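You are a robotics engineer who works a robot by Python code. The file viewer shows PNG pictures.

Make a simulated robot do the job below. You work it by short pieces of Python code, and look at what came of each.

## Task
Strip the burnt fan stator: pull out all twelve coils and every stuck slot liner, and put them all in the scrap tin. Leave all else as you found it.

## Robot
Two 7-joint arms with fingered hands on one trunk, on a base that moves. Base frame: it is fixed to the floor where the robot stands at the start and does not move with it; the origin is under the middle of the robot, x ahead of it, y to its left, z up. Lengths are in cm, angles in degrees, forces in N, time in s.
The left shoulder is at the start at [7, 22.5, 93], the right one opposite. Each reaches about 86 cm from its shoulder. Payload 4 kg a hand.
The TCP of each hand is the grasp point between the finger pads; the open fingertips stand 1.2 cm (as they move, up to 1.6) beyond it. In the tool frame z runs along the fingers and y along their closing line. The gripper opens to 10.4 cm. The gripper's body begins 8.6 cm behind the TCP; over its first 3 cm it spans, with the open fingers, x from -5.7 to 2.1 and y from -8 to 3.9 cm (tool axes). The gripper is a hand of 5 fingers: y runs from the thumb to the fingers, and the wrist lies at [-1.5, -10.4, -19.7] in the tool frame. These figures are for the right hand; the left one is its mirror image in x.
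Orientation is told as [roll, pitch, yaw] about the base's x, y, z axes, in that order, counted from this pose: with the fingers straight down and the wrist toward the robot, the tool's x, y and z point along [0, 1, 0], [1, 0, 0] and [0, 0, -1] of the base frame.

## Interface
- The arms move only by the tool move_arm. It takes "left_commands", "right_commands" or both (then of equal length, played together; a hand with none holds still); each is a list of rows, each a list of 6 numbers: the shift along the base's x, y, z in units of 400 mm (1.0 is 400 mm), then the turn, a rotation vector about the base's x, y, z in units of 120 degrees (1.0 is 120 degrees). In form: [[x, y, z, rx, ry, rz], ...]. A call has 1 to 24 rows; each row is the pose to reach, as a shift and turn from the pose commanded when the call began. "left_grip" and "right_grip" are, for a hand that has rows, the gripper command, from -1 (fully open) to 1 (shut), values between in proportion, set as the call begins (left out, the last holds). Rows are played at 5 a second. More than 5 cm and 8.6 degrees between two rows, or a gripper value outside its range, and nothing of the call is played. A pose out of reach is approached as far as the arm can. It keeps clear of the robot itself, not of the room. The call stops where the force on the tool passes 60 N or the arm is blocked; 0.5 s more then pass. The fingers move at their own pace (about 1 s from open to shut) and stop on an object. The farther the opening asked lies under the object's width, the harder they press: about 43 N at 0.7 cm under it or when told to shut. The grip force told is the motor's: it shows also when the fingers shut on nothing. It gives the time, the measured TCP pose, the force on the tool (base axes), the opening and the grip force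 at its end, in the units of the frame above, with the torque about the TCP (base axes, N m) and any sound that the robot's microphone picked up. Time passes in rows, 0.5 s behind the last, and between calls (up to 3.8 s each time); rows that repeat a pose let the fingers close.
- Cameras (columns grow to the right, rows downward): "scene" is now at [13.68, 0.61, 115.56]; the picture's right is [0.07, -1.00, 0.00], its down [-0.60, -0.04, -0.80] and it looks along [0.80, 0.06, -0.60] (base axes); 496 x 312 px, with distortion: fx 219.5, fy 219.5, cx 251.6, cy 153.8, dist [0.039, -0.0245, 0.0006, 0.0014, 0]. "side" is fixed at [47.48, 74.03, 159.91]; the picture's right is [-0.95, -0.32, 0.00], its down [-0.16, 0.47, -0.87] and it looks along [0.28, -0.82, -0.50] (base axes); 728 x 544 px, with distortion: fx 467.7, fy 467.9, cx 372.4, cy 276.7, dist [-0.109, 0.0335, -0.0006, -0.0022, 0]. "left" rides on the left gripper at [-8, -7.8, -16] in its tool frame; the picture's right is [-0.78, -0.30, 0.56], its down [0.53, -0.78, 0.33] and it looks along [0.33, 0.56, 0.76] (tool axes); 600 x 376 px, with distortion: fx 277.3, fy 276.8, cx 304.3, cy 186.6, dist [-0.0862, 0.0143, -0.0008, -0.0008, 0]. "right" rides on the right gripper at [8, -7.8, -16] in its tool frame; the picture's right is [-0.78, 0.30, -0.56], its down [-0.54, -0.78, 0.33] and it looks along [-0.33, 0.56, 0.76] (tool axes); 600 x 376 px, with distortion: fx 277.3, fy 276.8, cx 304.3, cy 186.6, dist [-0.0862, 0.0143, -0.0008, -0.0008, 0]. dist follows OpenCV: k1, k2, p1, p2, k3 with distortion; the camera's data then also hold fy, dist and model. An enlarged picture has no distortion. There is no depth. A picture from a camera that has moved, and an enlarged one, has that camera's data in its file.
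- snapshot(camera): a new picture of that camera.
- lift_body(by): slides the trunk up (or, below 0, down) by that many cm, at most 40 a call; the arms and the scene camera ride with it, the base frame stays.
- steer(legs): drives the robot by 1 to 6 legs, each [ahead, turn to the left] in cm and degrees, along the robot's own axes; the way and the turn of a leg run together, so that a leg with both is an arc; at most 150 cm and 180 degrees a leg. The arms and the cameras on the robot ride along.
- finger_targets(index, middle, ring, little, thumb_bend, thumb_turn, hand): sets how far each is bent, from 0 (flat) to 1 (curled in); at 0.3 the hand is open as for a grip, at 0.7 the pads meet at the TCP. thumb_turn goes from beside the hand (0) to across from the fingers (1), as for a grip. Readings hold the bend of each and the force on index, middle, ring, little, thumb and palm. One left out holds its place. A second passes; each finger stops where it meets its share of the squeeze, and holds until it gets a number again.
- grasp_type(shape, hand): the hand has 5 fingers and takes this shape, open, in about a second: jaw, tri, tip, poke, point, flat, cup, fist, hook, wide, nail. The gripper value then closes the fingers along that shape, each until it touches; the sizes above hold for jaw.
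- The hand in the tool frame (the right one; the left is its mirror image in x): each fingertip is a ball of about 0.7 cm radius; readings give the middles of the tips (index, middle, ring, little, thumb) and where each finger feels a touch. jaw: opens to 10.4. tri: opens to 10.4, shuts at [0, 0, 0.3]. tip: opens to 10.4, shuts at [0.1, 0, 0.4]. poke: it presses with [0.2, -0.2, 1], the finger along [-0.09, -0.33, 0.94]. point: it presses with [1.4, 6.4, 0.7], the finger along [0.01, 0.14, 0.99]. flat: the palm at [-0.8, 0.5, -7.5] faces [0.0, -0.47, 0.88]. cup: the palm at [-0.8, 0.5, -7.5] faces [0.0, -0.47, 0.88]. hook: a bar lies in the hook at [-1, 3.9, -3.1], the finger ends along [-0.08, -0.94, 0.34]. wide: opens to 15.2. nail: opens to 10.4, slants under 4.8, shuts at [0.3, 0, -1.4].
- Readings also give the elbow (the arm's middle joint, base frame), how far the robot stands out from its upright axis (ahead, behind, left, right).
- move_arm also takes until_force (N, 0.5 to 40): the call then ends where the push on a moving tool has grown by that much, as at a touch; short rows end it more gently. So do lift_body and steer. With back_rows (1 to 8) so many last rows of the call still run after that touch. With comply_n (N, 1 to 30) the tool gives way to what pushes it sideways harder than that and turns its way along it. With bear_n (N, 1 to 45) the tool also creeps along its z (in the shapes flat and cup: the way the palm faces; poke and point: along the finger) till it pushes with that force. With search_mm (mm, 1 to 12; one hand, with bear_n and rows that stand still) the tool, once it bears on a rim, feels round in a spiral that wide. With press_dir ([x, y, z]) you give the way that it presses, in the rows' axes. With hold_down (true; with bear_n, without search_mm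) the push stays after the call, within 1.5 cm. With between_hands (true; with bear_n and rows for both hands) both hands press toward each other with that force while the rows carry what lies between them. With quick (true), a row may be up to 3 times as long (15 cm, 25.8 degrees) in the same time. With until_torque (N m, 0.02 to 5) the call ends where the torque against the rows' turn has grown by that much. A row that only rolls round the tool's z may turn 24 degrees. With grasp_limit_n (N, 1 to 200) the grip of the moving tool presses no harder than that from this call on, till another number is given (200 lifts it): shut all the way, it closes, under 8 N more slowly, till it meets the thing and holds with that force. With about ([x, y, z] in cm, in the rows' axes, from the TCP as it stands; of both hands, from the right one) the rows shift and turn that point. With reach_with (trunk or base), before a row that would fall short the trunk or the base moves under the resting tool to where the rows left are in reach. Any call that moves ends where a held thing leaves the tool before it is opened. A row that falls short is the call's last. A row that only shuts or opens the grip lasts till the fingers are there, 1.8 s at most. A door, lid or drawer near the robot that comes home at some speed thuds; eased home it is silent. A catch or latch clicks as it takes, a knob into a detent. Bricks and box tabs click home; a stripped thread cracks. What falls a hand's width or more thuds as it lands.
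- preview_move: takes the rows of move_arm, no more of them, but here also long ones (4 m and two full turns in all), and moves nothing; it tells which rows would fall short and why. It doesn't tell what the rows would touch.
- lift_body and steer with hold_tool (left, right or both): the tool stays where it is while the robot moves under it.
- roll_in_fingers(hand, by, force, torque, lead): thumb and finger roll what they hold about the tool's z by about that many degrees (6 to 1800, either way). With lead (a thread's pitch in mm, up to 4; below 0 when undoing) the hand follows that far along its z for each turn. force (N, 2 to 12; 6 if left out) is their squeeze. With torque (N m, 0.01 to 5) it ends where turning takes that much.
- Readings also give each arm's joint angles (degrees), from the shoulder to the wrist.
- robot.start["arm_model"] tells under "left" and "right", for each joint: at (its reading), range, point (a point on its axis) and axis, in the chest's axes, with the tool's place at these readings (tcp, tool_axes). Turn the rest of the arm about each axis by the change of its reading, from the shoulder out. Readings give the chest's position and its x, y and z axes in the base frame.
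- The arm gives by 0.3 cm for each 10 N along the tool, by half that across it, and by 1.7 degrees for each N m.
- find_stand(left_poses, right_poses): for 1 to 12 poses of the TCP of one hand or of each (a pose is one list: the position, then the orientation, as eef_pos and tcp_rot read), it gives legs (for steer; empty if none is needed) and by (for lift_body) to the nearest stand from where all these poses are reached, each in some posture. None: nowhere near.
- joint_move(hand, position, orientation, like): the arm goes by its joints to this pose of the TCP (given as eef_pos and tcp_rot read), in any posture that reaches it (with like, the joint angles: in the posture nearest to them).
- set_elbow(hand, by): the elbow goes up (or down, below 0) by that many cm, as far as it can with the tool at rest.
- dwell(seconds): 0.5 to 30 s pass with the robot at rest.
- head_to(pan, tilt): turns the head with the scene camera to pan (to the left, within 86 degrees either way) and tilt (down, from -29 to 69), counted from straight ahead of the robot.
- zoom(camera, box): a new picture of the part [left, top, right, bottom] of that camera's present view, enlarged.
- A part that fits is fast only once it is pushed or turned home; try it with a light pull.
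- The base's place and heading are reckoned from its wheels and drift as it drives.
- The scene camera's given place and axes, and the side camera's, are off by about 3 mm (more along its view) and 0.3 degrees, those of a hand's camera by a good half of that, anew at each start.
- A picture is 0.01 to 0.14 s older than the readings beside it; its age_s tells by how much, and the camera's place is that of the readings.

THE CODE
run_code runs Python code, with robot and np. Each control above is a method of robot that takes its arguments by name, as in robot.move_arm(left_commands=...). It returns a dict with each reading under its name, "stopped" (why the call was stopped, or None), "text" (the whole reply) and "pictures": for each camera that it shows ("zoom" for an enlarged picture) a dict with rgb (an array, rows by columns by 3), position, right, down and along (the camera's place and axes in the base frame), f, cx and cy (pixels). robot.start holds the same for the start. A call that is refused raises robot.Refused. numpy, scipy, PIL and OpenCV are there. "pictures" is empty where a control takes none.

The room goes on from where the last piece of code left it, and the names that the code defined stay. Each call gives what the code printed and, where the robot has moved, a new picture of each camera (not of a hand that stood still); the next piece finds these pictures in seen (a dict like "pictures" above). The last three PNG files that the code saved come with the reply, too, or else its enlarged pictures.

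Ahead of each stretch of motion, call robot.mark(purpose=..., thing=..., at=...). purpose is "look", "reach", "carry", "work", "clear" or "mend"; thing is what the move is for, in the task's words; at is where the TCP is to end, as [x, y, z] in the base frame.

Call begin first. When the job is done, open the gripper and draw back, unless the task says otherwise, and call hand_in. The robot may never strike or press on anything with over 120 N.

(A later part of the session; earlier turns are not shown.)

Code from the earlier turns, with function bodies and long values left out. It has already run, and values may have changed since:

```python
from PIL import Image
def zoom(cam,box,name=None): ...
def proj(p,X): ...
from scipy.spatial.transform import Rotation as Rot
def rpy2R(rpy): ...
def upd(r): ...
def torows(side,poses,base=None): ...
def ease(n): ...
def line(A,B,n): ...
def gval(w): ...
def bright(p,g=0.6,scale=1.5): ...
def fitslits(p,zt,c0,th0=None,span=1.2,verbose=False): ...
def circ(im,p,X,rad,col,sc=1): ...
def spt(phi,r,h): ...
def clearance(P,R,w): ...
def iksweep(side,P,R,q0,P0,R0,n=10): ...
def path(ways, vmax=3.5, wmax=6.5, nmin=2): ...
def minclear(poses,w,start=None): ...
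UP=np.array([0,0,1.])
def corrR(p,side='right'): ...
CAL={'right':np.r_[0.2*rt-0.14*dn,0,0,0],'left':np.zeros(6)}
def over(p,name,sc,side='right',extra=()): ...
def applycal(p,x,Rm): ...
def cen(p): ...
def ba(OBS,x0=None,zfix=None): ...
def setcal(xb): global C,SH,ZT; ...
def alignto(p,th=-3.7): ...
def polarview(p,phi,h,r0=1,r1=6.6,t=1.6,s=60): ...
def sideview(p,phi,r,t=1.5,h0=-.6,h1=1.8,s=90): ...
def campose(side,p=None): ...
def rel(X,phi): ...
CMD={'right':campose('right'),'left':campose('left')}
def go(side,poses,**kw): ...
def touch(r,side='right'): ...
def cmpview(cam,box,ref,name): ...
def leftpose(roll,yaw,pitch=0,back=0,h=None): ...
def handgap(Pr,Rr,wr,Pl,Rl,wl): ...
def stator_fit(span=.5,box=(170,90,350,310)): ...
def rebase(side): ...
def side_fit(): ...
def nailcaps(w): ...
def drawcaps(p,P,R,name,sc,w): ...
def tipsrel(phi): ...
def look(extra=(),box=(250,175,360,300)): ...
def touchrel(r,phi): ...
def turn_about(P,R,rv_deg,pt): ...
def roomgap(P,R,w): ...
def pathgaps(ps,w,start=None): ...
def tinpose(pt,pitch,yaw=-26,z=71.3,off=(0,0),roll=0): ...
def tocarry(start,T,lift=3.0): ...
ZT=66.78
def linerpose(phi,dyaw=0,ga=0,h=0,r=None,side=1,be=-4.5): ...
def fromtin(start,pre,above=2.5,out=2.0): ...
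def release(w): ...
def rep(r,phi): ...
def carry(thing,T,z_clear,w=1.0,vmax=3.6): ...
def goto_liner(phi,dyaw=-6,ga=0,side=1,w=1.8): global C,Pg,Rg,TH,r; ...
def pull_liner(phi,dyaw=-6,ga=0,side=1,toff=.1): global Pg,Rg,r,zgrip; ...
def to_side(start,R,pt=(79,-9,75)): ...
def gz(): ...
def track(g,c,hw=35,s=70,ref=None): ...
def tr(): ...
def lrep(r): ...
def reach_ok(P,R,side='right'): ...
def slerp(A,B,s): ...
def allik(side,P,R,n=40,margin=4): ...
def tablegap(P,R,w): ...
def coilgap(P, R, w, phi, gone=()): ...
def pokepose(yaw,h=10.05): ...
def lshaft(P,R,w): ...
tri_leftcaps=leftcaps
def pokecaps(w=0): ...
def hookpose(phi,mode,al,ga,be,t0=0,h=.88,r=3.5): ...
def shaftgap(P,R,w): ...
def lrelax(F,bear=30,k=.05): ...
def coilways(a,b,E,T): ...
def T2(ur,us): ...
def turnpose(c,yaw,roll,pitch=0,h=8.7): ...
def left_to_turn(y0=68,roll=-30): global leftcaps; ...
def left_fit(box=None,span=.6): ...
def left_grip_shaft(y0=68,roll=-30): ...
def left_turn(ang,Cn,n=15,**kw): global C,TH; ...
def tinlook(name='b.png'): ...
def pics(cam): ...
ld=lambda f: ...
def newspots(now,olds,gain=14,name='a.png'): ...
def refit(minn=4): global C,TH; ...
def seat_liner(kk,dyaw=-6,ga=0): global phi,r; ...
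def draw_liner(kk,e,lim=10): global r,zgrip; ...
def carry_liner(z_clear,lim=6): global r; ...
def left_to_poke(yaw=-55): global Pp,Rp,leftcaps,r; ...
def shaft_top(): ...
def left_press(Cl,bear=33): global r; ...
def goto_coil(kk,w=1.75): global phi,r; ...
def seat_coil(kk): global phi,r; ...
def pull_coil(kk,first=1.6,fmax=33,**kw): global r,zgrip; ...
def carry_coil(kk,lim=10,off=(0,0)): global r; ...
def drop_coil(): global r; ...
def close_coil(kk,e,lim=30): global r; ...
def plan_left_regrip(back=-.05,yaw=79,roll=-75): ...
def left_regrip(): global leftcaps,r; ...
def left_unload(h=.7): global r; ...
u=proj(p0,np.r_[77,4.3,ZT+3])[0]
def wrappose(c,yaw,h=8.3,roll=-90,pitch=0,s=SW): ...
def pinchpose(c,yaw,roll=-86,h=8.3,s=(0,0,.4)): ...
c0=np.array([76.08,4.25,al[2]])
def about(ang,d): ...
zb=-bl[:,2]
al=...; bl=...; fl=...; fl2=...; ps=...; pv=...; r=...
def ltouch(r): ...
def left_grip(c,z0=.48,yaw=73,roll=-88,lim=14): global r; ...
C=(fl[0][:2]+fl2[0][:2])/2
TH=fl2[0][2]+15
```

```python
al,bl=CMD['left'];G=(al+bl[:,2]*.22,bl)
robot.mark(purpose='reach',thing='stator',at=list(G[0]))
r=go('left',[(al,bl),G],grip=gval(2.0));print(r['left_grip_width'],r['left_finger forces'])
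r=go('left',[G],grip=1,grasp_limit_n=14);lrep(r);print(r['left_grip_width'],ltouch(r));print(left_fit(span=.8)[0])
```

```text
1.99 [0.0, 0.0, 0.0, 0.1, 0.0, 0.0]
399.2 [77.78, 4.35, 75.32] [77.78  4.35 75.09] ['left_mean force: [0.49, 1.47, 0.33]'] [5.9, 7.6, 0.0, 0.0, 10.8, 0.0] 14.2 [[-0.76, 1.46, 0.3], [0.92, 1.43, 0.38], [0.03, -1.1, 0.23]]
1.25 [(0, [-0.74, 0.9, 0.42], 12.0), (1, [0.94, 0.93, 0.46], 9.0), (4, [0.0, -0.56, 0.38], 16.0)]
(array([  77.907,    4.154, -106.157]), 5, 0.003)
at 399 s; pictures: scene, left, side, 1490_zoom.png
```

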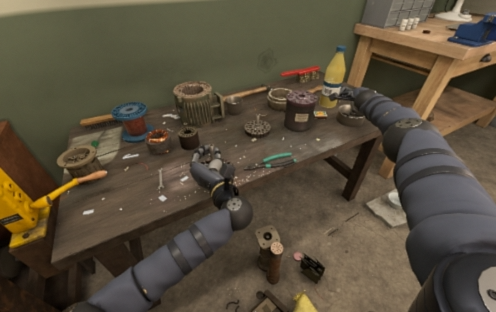

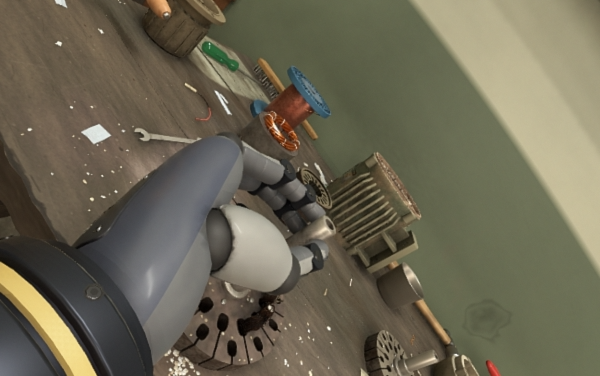

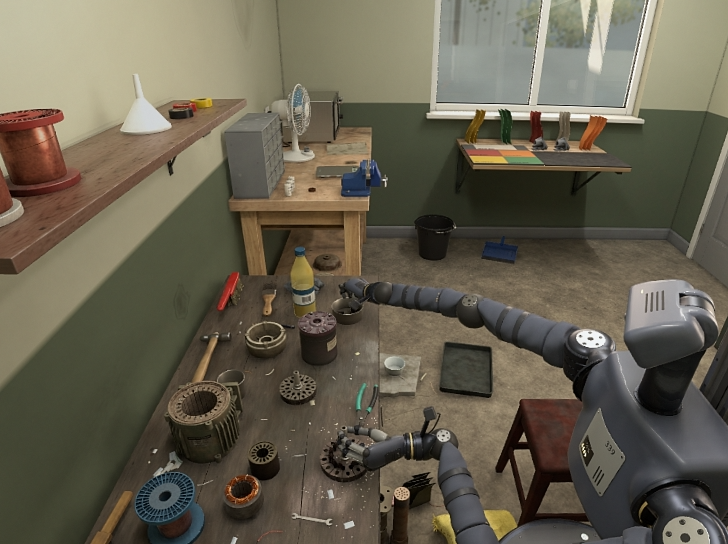

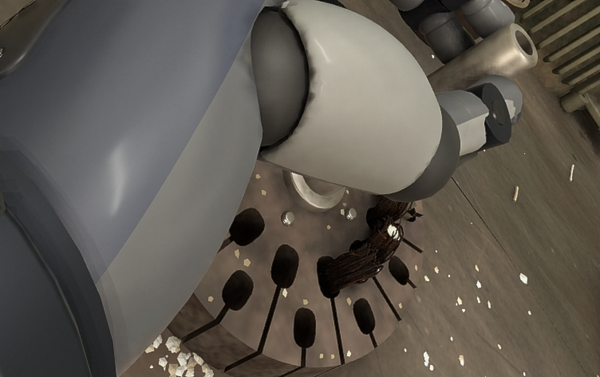

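```python
def left_turn2(ang,Cn,n=15,lift=.7,lim=28,s=(0,.17,.45)):
    global C,TH,r
    al,bl=CMD['left'];c0=al+bl@np.array(s);c1=np.r_[Cn,c0[2]]
    ps=[(al,bl),(al+UP*lift*.45,bl),(al+UP*lift*.9,bl)]
    for s_ in ease(n):
        Rz=Rot.from_euler('z',ang*s_,degrees=True).as_matrix();ps.append((c0+(c1-c0)*s_+Rz@(al-c0)+UP*lift,Rz@bl))
    ps+=[(ps[-1][0]-UP*lift*k,ps[-1][1]) for k in (.5,1)]
    pv=robot.preview_move(left_commands=torows('left',ps,CMD['left']))['text']
    if not pv.startswith('every'): print(pv[:300]);return None
    robot.mark(purpose='work',thing='stator',at=list(ps[-1][0]))
    r=go('left',ps,grip=1,grasp_limit_n=lim);lrep(r);print(r['stopped'],r['left_tcp_rot'],r['left_joint angles'],ltouch(r))
    C=np.array(Cn,float);TH=TH+ang
    ps_=zoom('side',[int(u[0]-55),int(u[1]-45),int(u[0]+50),int(u[1]+40)]);bright(ps_,g=.6,scale=1.4).save('b.png')
    return r
TH=-91.2
r_=left_turn2(-83,[79.0,4.2])
if r_: fl,q=left_fit(span=1.);print(fl);bright(q,scale=1).save('a.png')
```

```text
402.0 [77.94, 4.82, 76.25] [78.14  4.71 76.16] [-1.6, 0.9, -0.3] [0.0, 0.0, 0.0, 0.0, 0.0, 0.1] 25.4 [[-0.89, 1.33, 0.43], [0.95, 0.1, 0.21], [-0.2, 0.26, 0.01]]
stopped in row 12 (left hand): the held thing left the tool; the commanded pose is now the measured one [-88.3, 0.1, 35.2] [46.7, 9.5, -65.4, 87.2, -24.7, -31.1, 157.5] None
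(array([  78.957,    3.485, -191.948]), 4, 0.001)
at 402 s; pictures: scene, left, side, b.png, a.png
```

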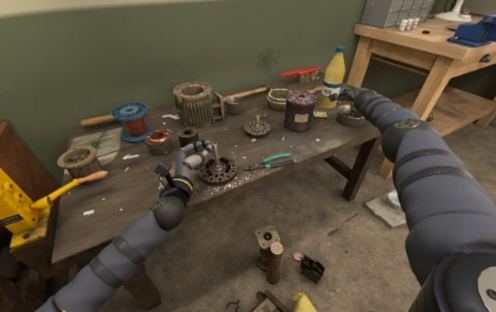

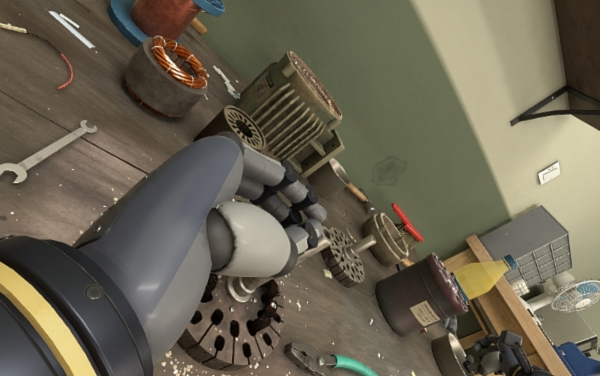

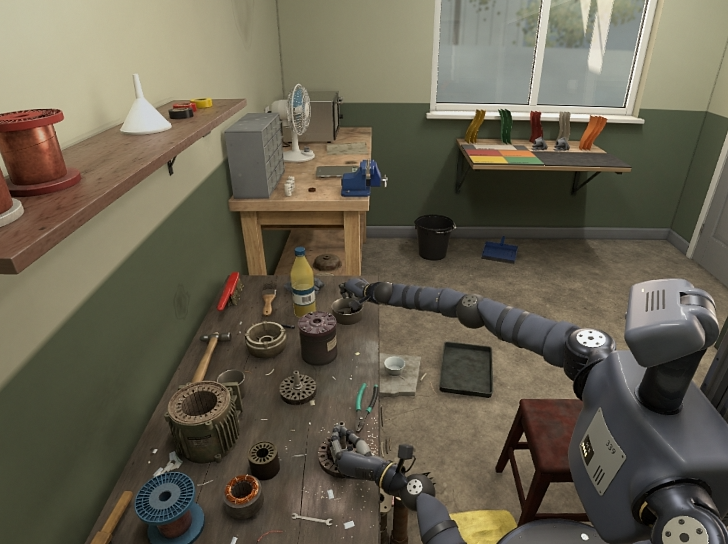

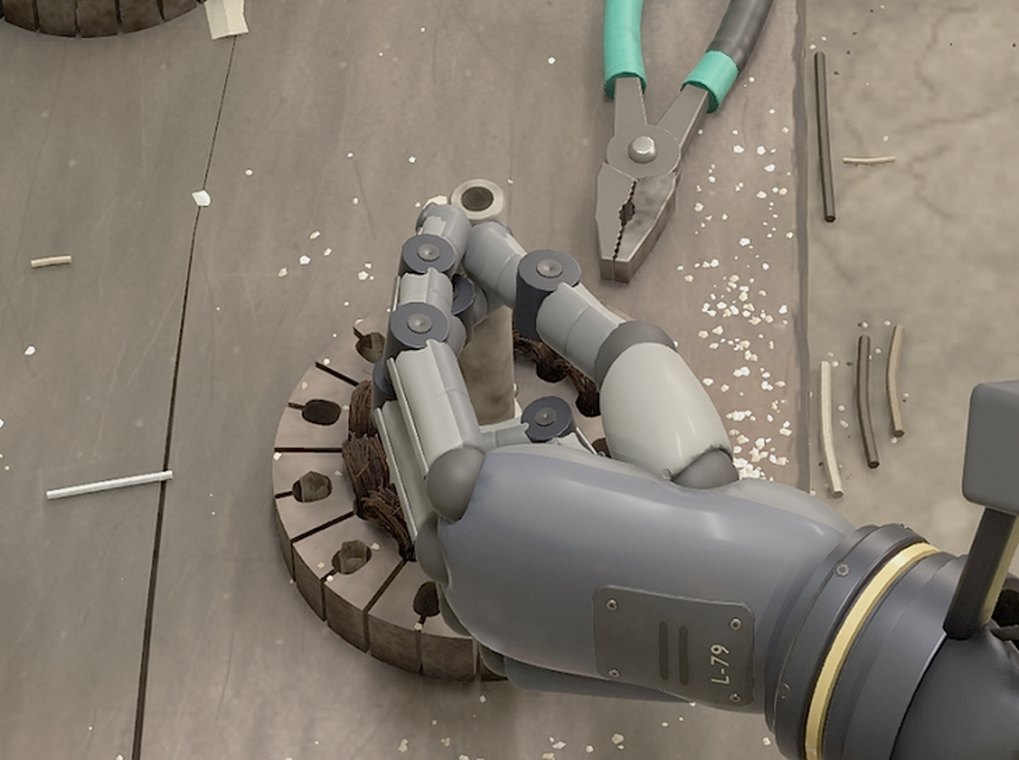

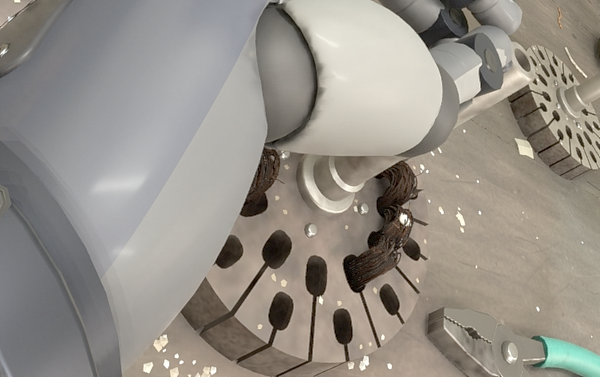

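```python
C=np.array([78.96,3.49]);TH=-116.9;fl,q=left_fit(span=.6);print(fl)
al,bl=rebase('left')
def rimpose(c,yaw,roll=-32,pitch=0,h=-.4,back=1.2):
    R=rpy2R([roll,pitch,yaw]);zb=-R[:,2].copy();zb[2]=0
    zb=rpy2R([roll,0,yaw])[:,2]*[-1,-1,0];zb/=np.linalg.norm(zb)
    return np.r_[c,ZT+h]+zb*back,R
for roll in (-28,-35):
  for y0,y1 in ((70,-25),(55,-40),(45,-50),(35,-60)):
    A=rimpose((79.0,4.0),y0,roll);ps=line((al,bl),A,6)
    ps+= [rimpose((79.0,4.0),y0+(y1-y0)*s,roll) for s in np.linspace(0,1,15)[1:]]
    print(roll,y0,y1,robot.preview_move(left_commands=torows('left',ps,CMD['left']))['text'].split('\n')[0][:150],lshaft(*A,10.4))
```

```text
(array([  78.951,    3.489, -131.906]), 5, 0.002)
-28 70 -25 every row is in reach 3.07
-28 55 -40 left hand would fall short: row 20 (row 20: the arm is stretched; short by 0.2 cm and 6.0 degrees; no clear posture reaches the last pose from here; i 3.17
-28 45 -50 left hand would fall short: row 19, 20 (row 19: the arm is stretched; short by 0.4 cm and 9.0 degrees; no clear posture reaches the last pose from her 3.22
-28 35 -60 left hand would fall short: row 17, 18, 19, 20 (row 17: the arm is stretched; short by 0.2 cm and 6.0 degrees; no clear posture reaches the last pose  3.26
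-35 70 -25 every row is in reach 3.87
-35 55 -40 left hand would fall short: row 19, 20 (row 19: the arm is stretched; short by 0.1 cm and 3.0 degrees; no clear posture reaches the last pose from her 3.99
-35 45 -50 left hand would fall short: row 18, 19, 20 (row 18: the arm is stretched; short by 0.2 cm and 6.0 degrees; no clear posture reaches the last pose from 4.06
-35 35 -60 left hand would fall short: row 16, 17, 18, 19, 20 (row 16: the arm is stretched; short by 0.1 cm and 3.0 degrees; no clear posture reaches the last p 4.12
at 402 s; pictures: scene, side, 1503_zoom.png
```

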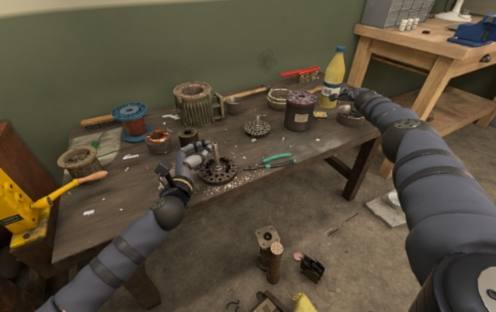

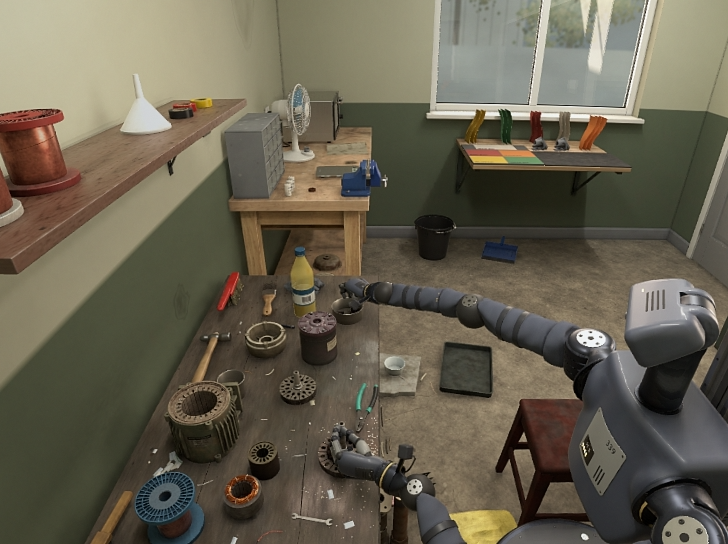

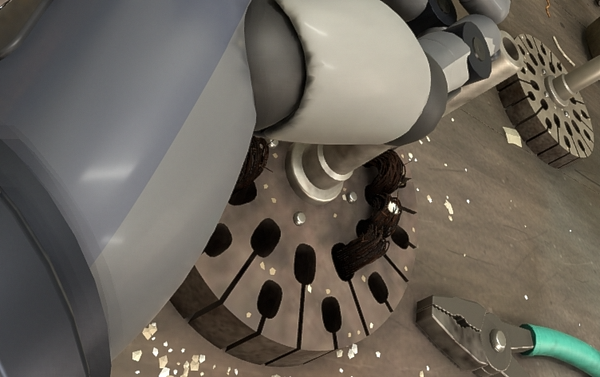

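```python
RO=-22;al,bl=rebase('left');leftcaps=tri_leftcaps
pre=rimpose(C,30,RO,h=4.3,back=3.0)
zb=-bl[:,2].copy()
ps=path([(al,bl),(al+zb*1.4-UP*.3,slerp(bl,pre[1],.15)),pre],vmax=1.5,wmax=7)
print(len(ps),[lshaft(p_,t_,min(7,1+1.5*i)) for i,(p_,t_) in enumerate(ps)])
pv=robot.preview_move(left_commands=torows('left',ps,CMD['left']))['text'];print(pv[:100])
if pv.startswith('every'):
    robot.mark(purpose='mend',thing='stator',at=list(pre[0]))
    r=go('left',ps,grip=gval(7));lrep(r)
    r=upd(robot.grasp_type(shape='wide',hand='left'));lrep(r);print(r['left_fingertips'],r['left_grip_width'],r['left_tcp_rot'],r['left_joint angles'])
    fl,q=left_fit(span=.6);print(fl);bright(q,scale=1).save('a.png')
    ps_=zoom('side',[int(u[0]-55),int(u[1]-45),int(u[0]+50),int(u[1]+40)]);bright(ps_,g=.6,scale=1.4).save('b.png')
```

```text
11 [2.19, 2.97, 3.25, 3.57, 3.95, 3.81, 3.66, 3.53, 3.41, 3.32, 3.26]
every row is in reach
left fingertips at the last pose, as now bent (base frame): [[79.1, 5.8, 71.1]
404.7 [77.42, 5.73, 71.17] [77.45  5.88 70.97] [0.1, -0.5, 0.3] [0.0, 0.0, 0.0, 0.1, 0.1, 0.0] 0.2 [[-0.84, 4.22, 0.31], [0.89, 4.22, 0.27], [0.05, -4.3, 0.3]]
405.6 [77.44, 5.75, 71.17] [77.46  5.89 70.96] [0.6, -0.1, 0.3] [0.0, 0.1, 0.1, 0.1, 0.1, 0.0] 0.1 [[-0.6, 8.2, -1.49], [1.14, 8.3, -1.29], [0.06, -8.34, -1.41]]
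[[-0.6, 8.2, -1.49], [1.14, 8.3, -1.29], [2.72, 7.75, -1.3], [4.7, 6.85, -2.84], [0.06, -8.34, -1.41]] 15.17 [-22.1, 0.1, 30.1] [82.5, 0.0, -88.1, 74.9, 43.8, -70.9, 102.0]
(array([  79.019,    3.424, -131.828]), 11, 0.002)
at 406 s; pictures: scene, left, side, a.png, b.png
```

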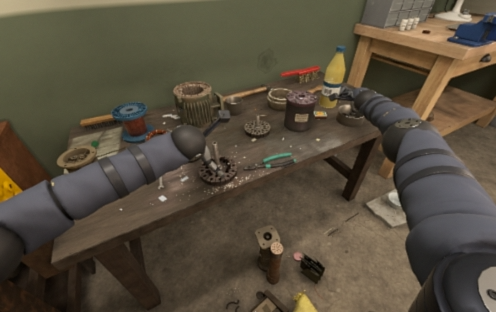

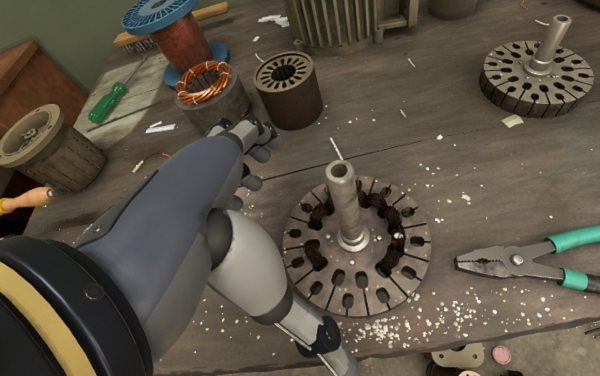

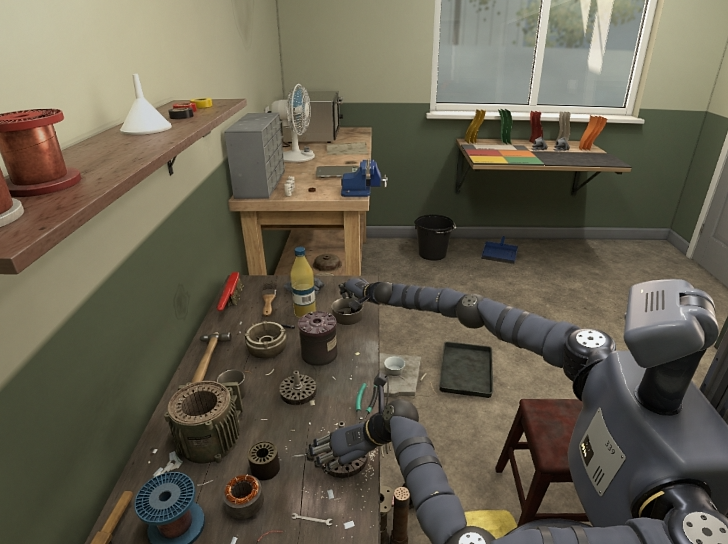

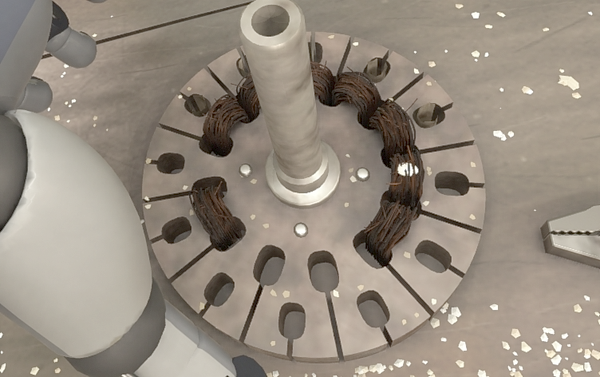

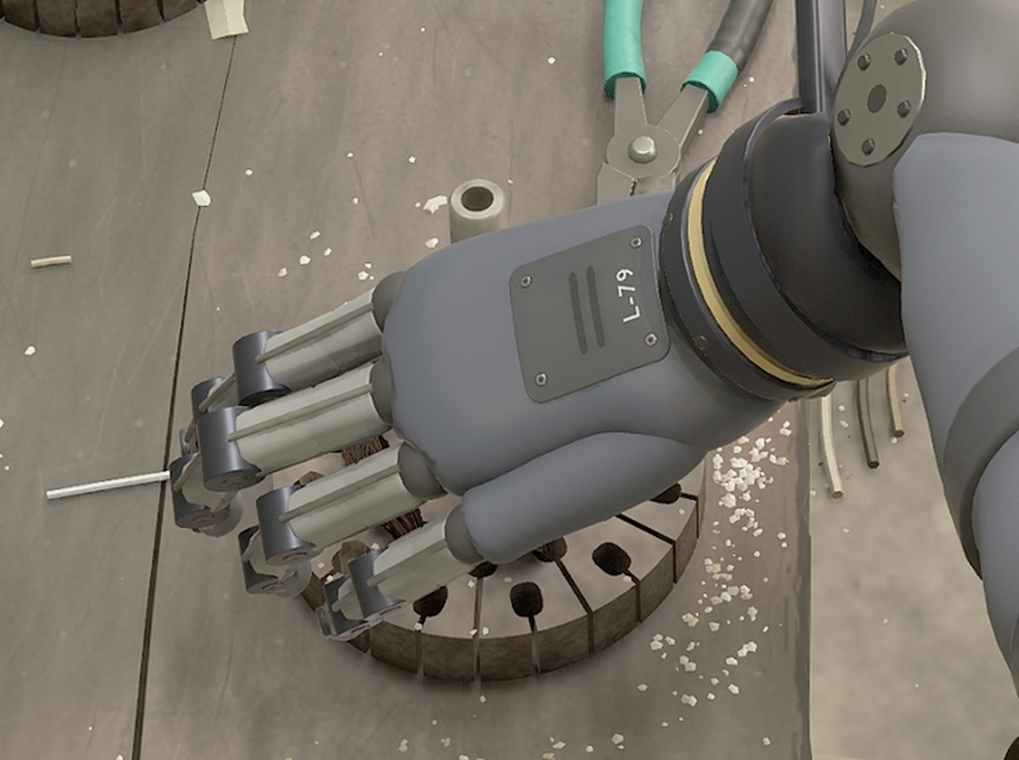

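```python
def gwide(w): return float(np.clip(1-2*w/15.2,-1,1))
def rim_grip(c,yaw,roll=-23,pitch=-2,h=-.75,back=.6):
    global r
    al,bl=rebase('left');G=rimpose(c,yaw,roll,pitch,h,back)
    mid=rimpose(c,yaw,roll,pitch,h+2.6,back+.5)
    ps=path([(al,bl),mid,G],vmax=1.15);print(len(ps),[lshaft(p_,t_,10.4) for p_,t_ in ps])
    pv=robot.preview_move(left_commands=torows('left',ps,CMD['left']))['text']
    if not pv.startswith('every') or min(lshaft(p_,t_,10.4) for p_,t_ in ps)<.6: print(pv[:300]);return False
    robot.mark(purpose='reach',thing='stator',at=list(G[0]))
    r=go('left',ps,grip=gwide(14.2));lrep(r);a_,b_=campose('left');print((a_+np.array(r['left_fingertips'])@b_.T-np.r_[c,64.85]).round(2).tolist())
    if r['stopped'] or np.linalg.norm(r['left_wrist_force'])>4: return False
    r=go('left',[G],grip=gwide(11.4),grasp_limit_n=18);lrep(r);print(r['left_grip_width'],touch(r,'left'))
    a_,b_=campose('left');print((a_+np.array(r['left_fingertips'])@b_.T-np.r_[c,64.85]).round(2).tolist())
    ps_=zoom('side',[int(u[0]-55),int(u[1]-45),int(u[0]+50),int(u[1]+40)]);bright(ps_,g=.6,scale=1.4).save('b.png')
    return True
C=fl[0][:2].copy();TH=fl[0][2]+15
ok=rim_grip(C,30);print(ok)
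```

```text
5 [3.42, 2.47, 1.73, 1.45, 1.39]
407.0 [78.63, 3.89, 66.26] [78.52  3.76 66.  ] [0.0, -0.7, -0.3] [0.0, 0.0, 0.1, 0.0, 0.1, 0.0] 0.0 [[-0.62, 7.77, -1.03], [1.14, 7.78, -0.89], [0.0, -7.83, -1.02]]
[[6.29, 4.05, 2.54], [5.54, 5.43, 1.73], [4.8, 6.92, 1.49], [3.11, 8.74, 2.81], [-7.5, -3.24, 1.88]]
408.3 [78.7, 4.01, 66.44] [78.7   4.04 66.3 ] ['left_mean force: [1.92, 1.4, 1.89]'] [8.6, 4.5, 2.6, 0.0, 10.4, 0.0] 16.8 [[-0.7, 6.59, -0.15], [1.12, 6.34, 0.1], [0.01, -6.47, -0.1]]
11.58 ['left_mean force: [1.92, 1.4, 1.89]', 'left_touch: [[-0.66, 6.24, 0.03], [1.06, 5.9, 0.19], [2.99, 6.93, 0.51], -, [0.05, -5.93, -0.64]]', 'right_mean force: [-0.04, -0.13, -0.07]']
[[5.66, 3.4, 2.11], [4.68, 4.66, 1.17], [3.96, 6.07, 0.76], [2.33, 7.54, 1.78], [-5.94, -2.59, 1.3]]
True
at 408 s; pictures: scene, left, side, b.png
```

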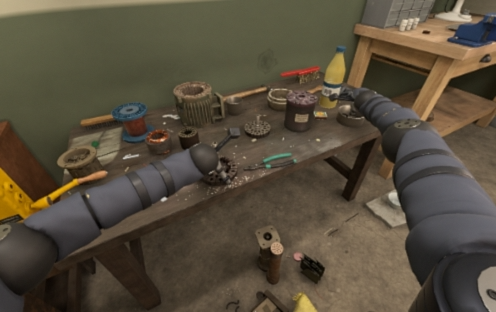

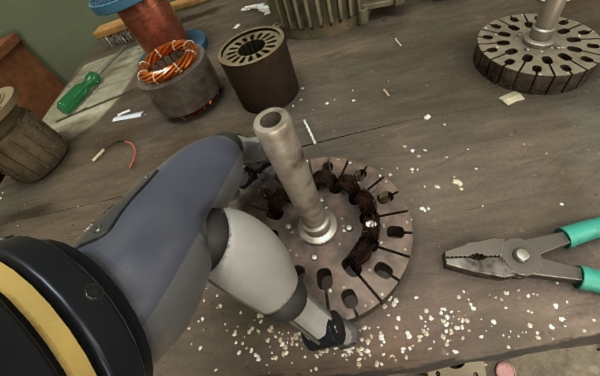

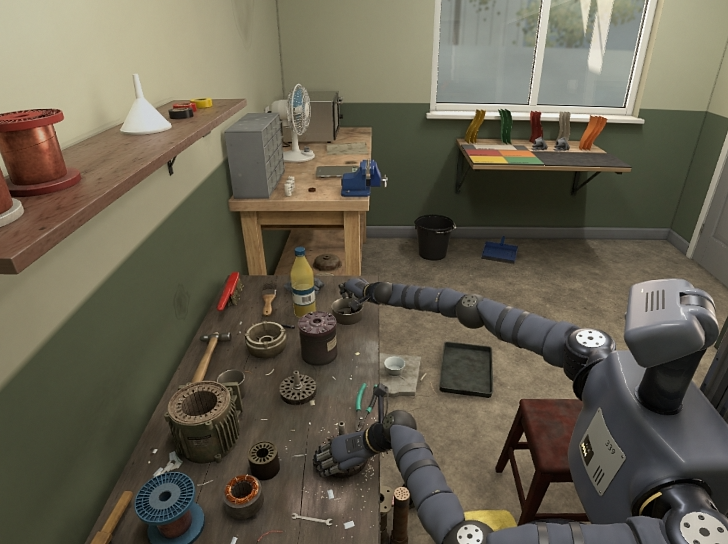

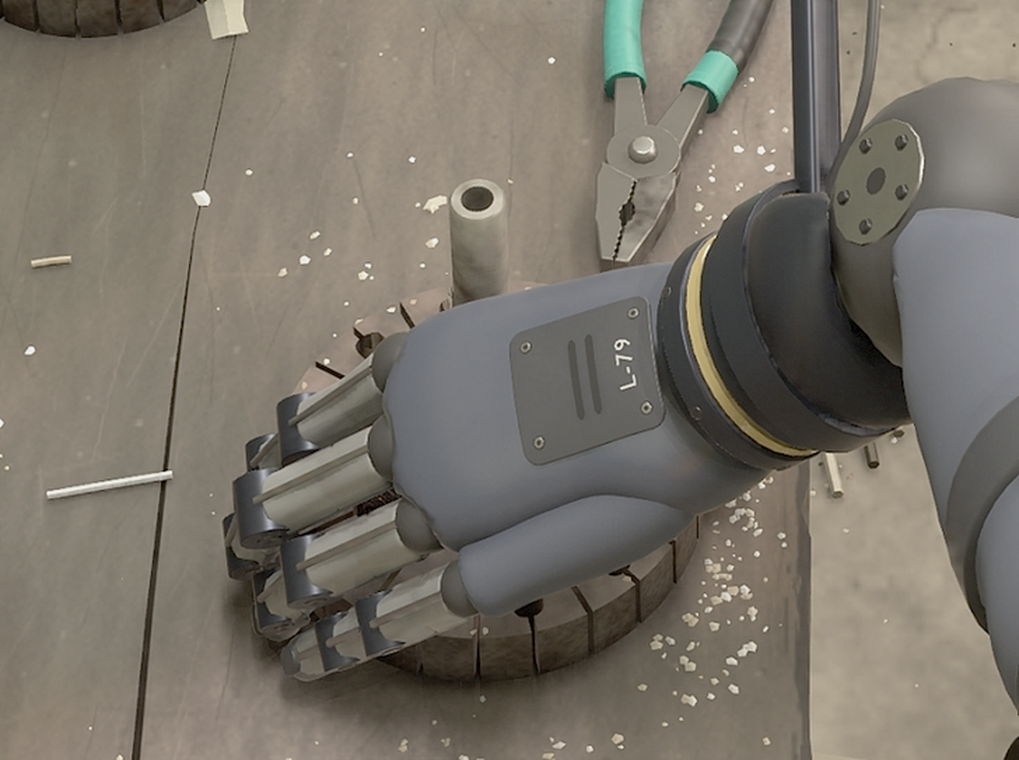

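```python
def rim_turn(ang,Cn,n=10,lift=.35):
    global C,TH,r
    al,bl=CMD['left'];c0=np.r_[C,0];c1=np.r_[Cn,0];ps=[(al+UP*lift*.8,bl)]
    for s_ in ease(n):
        Rz=Rot.from_euler('z',ang*s_,degrees=True).as_matrix();ps.append((c0+(c1-c0)*s_+Rz@(al-c0)+UP*lift,Rz@bl))
    pv=robot.preview_move(left_commands=torows('left',ps,CMD['left']))['text']
    if not pv.startswith('every'): print(pv[:300]);return None
    robot.mark(purpose='work',thing='stator',at=list(ps[-1][0]))
    r=go('left',ps);lrep(r);print(r['stopped'],r['left_tcp_rot'],r['left_joint angles'],touch(r,'left'))
    C=np.array(Cn,float);TH=TH+ang
    fl,q=left_fit(span=.8);print(fl);bright(q,scale=1).save('a.png');return fl
fl=rim_turn(-57,[79.0,4.0])
```

```text
411.3 [79.4, 4.56, 66.65] [79.41  4.64 66.5 ] [-0.7, 0.6, 1.0] [0.1, 0.0, 0.0, 0.0, 0.7, 0.0] 0.0 [[-0.69, 6.45, -0.09], [1.08, 6.35, 0.23], [-0.1, -6.61, -0.05]]
stopped in row 11 (left hand): the held thing left the tool; the commanded pose is now the measured one [-23.0, -2.1, -24.8] [76.8, -3.0, -82.3, 45.4, 94.6, -45.7, 4.7] ['left_touch: [-, -, -, -, [-0.31, -5.88, -0.14]]']
(array([  79.655,    3.134, -188.442]), 4, 0.043)
at 411 s; pictures: scene, left, side, a.png
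```

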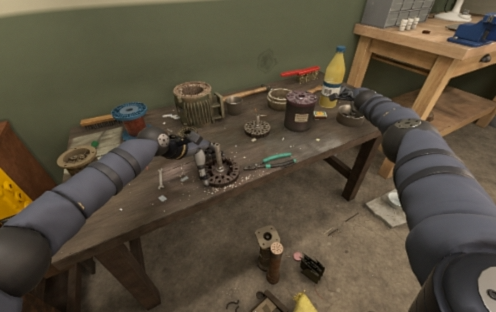

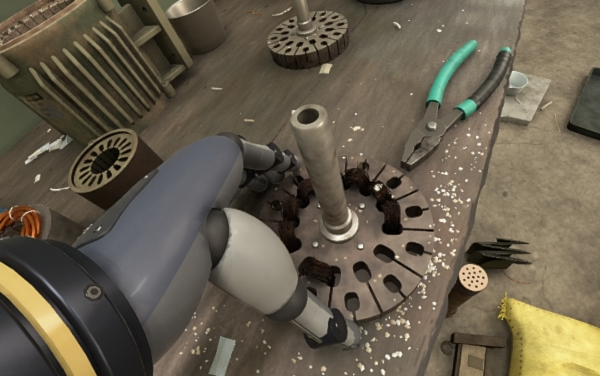

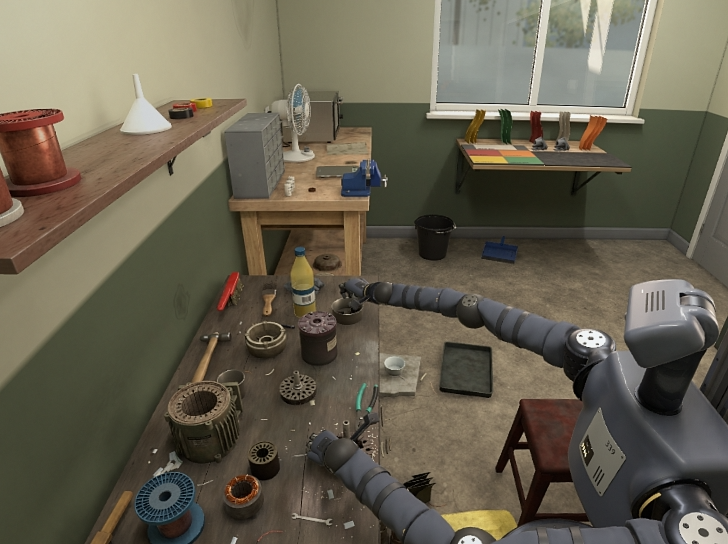

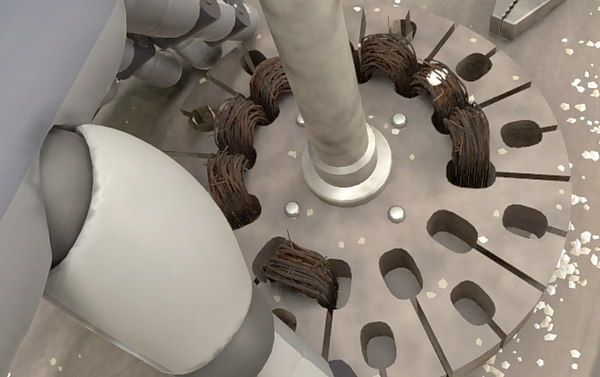

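```python
al,bl=campose('left');q=applycal(zoom('left',[230,120,470,340]),CAL['left'],bl)
res=[fitslits(q,ZT,(78.4,2.0),th,1.2) for th in range(-190,-160,5)];print(res)
ps_=zoom('side',[int(u[0]-55),int(u[1]-55),int(u[0]+50),int(u[1]+30)]);bright(ps_,g=.6,scale=1.2).save('b.png')
p0=robot.snapshot(camera='scene')['pictures']['scene'];us=proj(p0,spt(0,0,1))[0]
bright(zoom('scene',[int(us[0]-30),int(us[1]-35),int(us[0]+60),int(us[1]+25)]),g=.5,scale=2).save('a.png');bright(q,scale=1.6).save('c.png')
```

```text
[(array([  77.248,    2.864, -191.321]), 3, 0.056), (array([  77.844,    1.891, -183.967]), 6, 0.025), (array([  77.892,    2.221, -180.154]), 5, 0.037), (array([  78.221,    2.949, -171.993]), 9, 0.003), (array([  78.221,    2.949, -171.992]), 9, 0.003), (array([  78.202,    2.967, -171.771]), 7, 0.004)]
at 411 s; pictures: b.png, a.png, c.png
```

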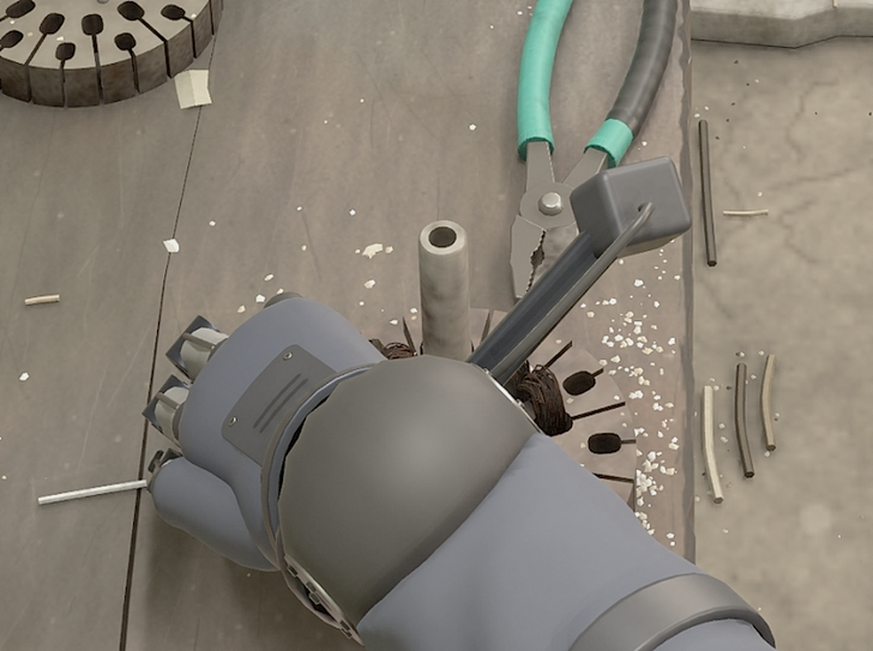

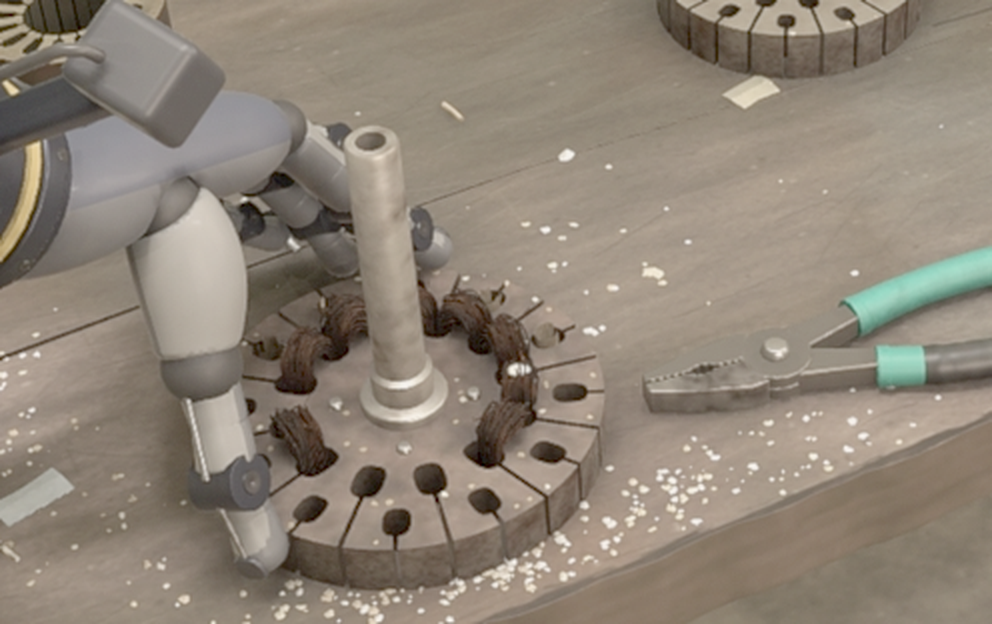

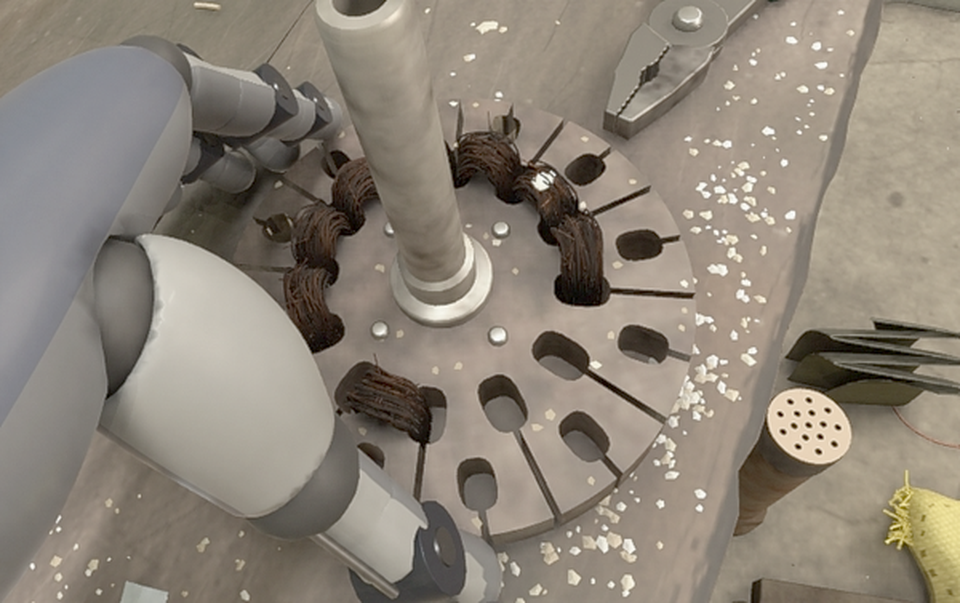

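```python
C=np.array([78.22,2.95]);TH=-127.0
RG=dict(roll=-28,pitch=-4,h=-.2,back=-.7)
def rim_close(c):
    global r
    r=go('left',[CMD['left']],grip=gwide(10.9),grasp_limit_n=16);lrep(r);print(r['left_grip_width'],touch(r,'left'))
    a_,b_=campose('left');print((a_+np.array(r['left_fingertips'])@b_.T-np.r_[c,64.85]).round(2).tolist())
    fl,q=left_fit(span=.6);print(fl);bright(q,scale=1).save('a.png');return fl
al,bl=rebase('left');G=rimpose(C,22,**RG)
tips=np.array([[-.7,6.59,-.15],[1.12,6.34,.1],[2.9,6.3,-.1],[4.5,5.9,-2.0],[0,-6.47,-.1]]);print((G[0]+tips@G[1].T-np.r_[C,64.85]).round(2))
ways=[(al,bl),rimpose(C,-20,-25,-2,1.6,1.3),rimpose(C,8,-28,-4,2.0,.4),rimpose(C,21,-28,-4,1.0,-.45),G]
ps=path(ways,vmax=1.1,wmax=6.5);gs=[lshaft(p_,t_,10.4) for p_,t_ in ps];print(len(ps),gs)
pv=robot.preview_move(left_commands=torows('left',ps,CMD['left']))['text'];print(pv[:100])
if pv.startswith('every') and min(gs)>.6:
    robot.mark(purpose='mend',thing='stator',at=list(G[0]))
    r=go('left',ps,grip=gwide(14.2));lrep(r)
    if r['stopped'] is None and np.linalg.norm(r['left_wrist_force'])<4: fl=rim_close(C)
```

```text
[[ 6.53  1.29  2.65]
 [ 5.81  2.61  1.56]
 [ 5.19  4.16  0.9 ]
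 [ 3.9   6.12  1.8 ]
 [-5.75 -3.03  1.37]]
11 [2.69, 2.5, 2.37, 2.28, 2.21, 2.1, 1.91, 1.47, 1.08, 0.9, 0.8]
every row is in reach
left fingertips at the last pose, as now bent (base frame): [[84.8, 4.2, 67.7]
413.9 [78.59, 2.29, 66.78] [78.54  2.32 66.67] [-0.8, -0.1, 0.1] [0.1, 0.0, 0.1, 0.0, 0.1, 0.0] 0.1 [[-0.58, 7.76, -0.99], [1.09, 7.89, -0.83], [0.08, -7.88, -0.97]]
415.2 [78.42, 2.27, 66.96] [78.43  2.26 66.84] ['left_mean force: [-0.72, 0.08, 0.53]'] [5.8, 8.2, 3.8, 0.1, 16.1, 0.0] 7.8 [[-0.53, 5.54, 0.35], [1.1, 6.6, 0.14], [-0.14, -6.5, -0.05]]
10.87 ['left_mean force: [-0.72, 0.08, 0.53]', 'left_touch: [[-0.39, 5.54, 0.77], [1.17, 6.05, 0.13], [2.47, 5.78, 0.04], -, [-0.05, -5.95, -0.36]]', 'right_mean force: [0.08, 0.02, -0.11]']
[[5.58, 0.77, 2.35], [6.03, 2.6, 1.85], [5.2, 3.97, 1.16], [3.52, 5.56, 1.89], [-5.78, -3.18, 1.6]]
(array([  78.195,    2.823, -141.999]), 7, 0.002)
at 415 s; pictures: scene, left, side, a.png
```

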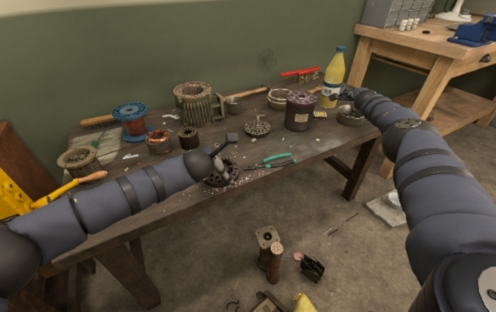

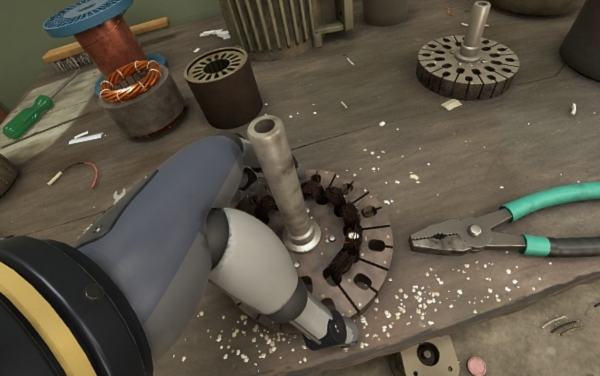

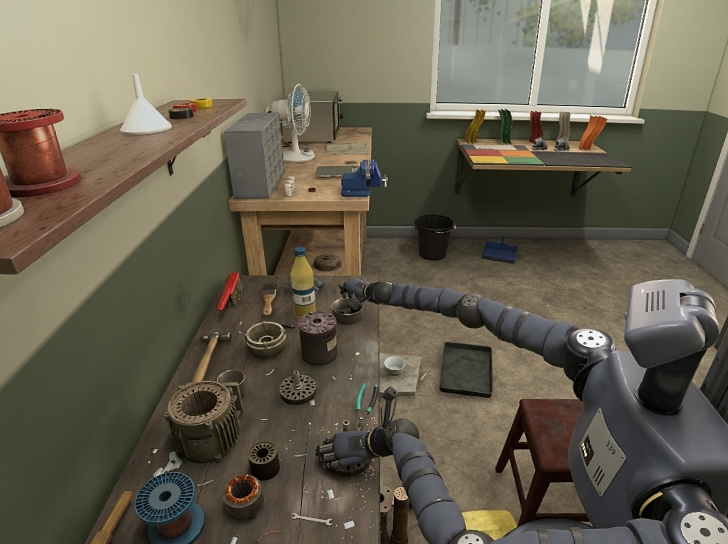

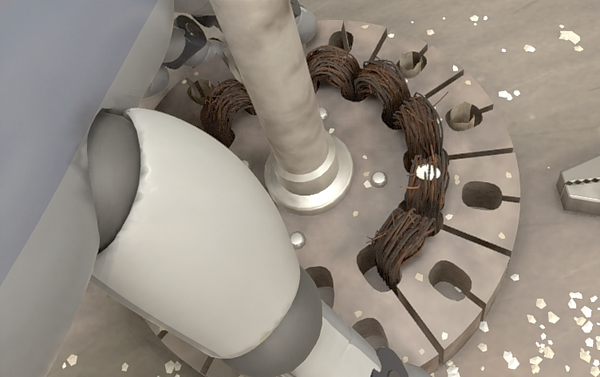

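```python
C=fl[0][:2].copy();TH=fl[0][2]+15
def rim_turn(ang,Cn,n=10,lift=-.05):
    global C,TH,r
    al,bl=CMD['left'];c0=np.r_[C,0];c1=np.r_[Cn,0];ps=[]
    for s_ in ease(n):
        Rz=Rot.from_euler('z',ang*s_,degrees=True).as_matrix();ps.append((c0+(c1-c0)*s_+Rz@(al-c0)+UP*lift,Rz@bl))
    pv=robot.preview_move(left_commands=torows('left',ps,CMD['left']))['text']
    if not pv.startswith('every'): print(pv[:300]);return None
    robot.mark(purpose='work',thing='stator',at=list(ps[-1][0]))
    r=go('left',ps);lrep(r);print(r['stopped'],r['left_tcp_rot'],r['left_joint angles'],touch(r,'left'))
    C=np.array(Cn,float);TH=TH+ang
    fl,q=left_fit(span=.8);print(fl);bright(q,scale=1).save('a.png');return fl
fl=rim_turn(-47,[78.9,4.0],n=10)
```

```text
417.7 [79.05, 3.72, 66.98] [79.13  3.64 66.86] [3.8, 3.7, 6.1] [4.8, 10.1, 2.3, 0.0, 10.8, 0.0] 15.5 [[-0.72, 5.19, 0.46], [1.24, 6.46, 0.18], [0.17, -6.42, -0.17]]
None [-28.0, -4.7, -24.4] [75.6, -1.6, -82.1, 47.1, 99.8, -42.4, 2.9] ['left_touch: [[-0.37, 5.17, 0.91], [0.94, 6.0, 0.32], [2.65, 5.39, 0.01], -, [0.23, -5.79, -0.22]]']
(array([  78.518,    4.499, -189.397]), 6, 0.047)
at 418 s; pictures: scene, left, side, a.png
```

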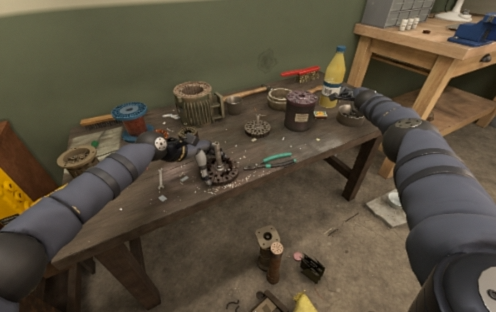

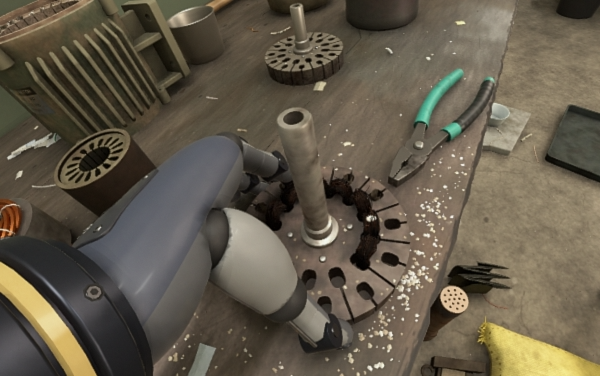

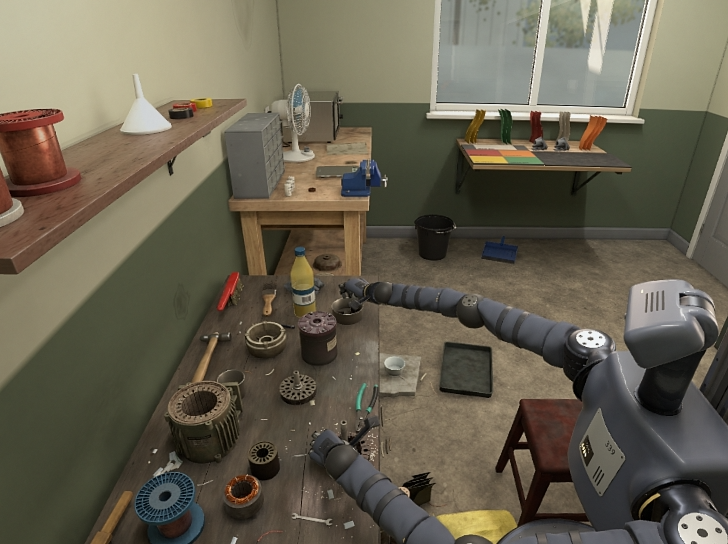

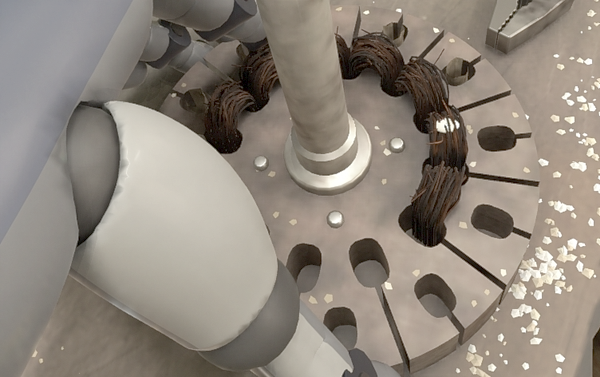

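```python
def fit_any(q,c,ths,span=1.0):
    res=[fitslits(q,ZT,c,th,span) for th in ths];res.sort(key=lambda f:(f[2]>.008,-f[1]));return res[0]
al,bl=campose('left');q=applycal(zoom('left',[230,130,450,340]),CAL['left'],bl)
fl=fit_any(q,(78.7,3.6),range(-192,-163,4));print(fl)
p0=robot.snapshot(camera='scene')['pictures']['scene'];us=proj(p0,spt(0,0,1))[0]
qs=zoom('scene',[int(us[0]-30),int(us[1]-35),int(us[0]+45),int(us[1]+25)]);im=np.array(bright(qs,g=.5,scale=1.6))
C=fl[0][:2].copy();TH=fl[0][2]+15
qs=applycal(qs,CAL['scene'],np.eye(3))
for k_ in (0,30,60,90,120,150,180,240): circ(im,qs,spt(TH+k_,3.5,1.1),.15,(255,0,0) if k_==0 else (0,255,0),1.6)
Image.fromarray(im).save('a.png');print(TH,r['left_ft_torque'])
```

```text
(array([  78.811,    3.074, -174.54 ]), 7, 0.002)
-159.54 [-0.07, -0.09, 0.13]
at 418 s; pictures: a.png
```

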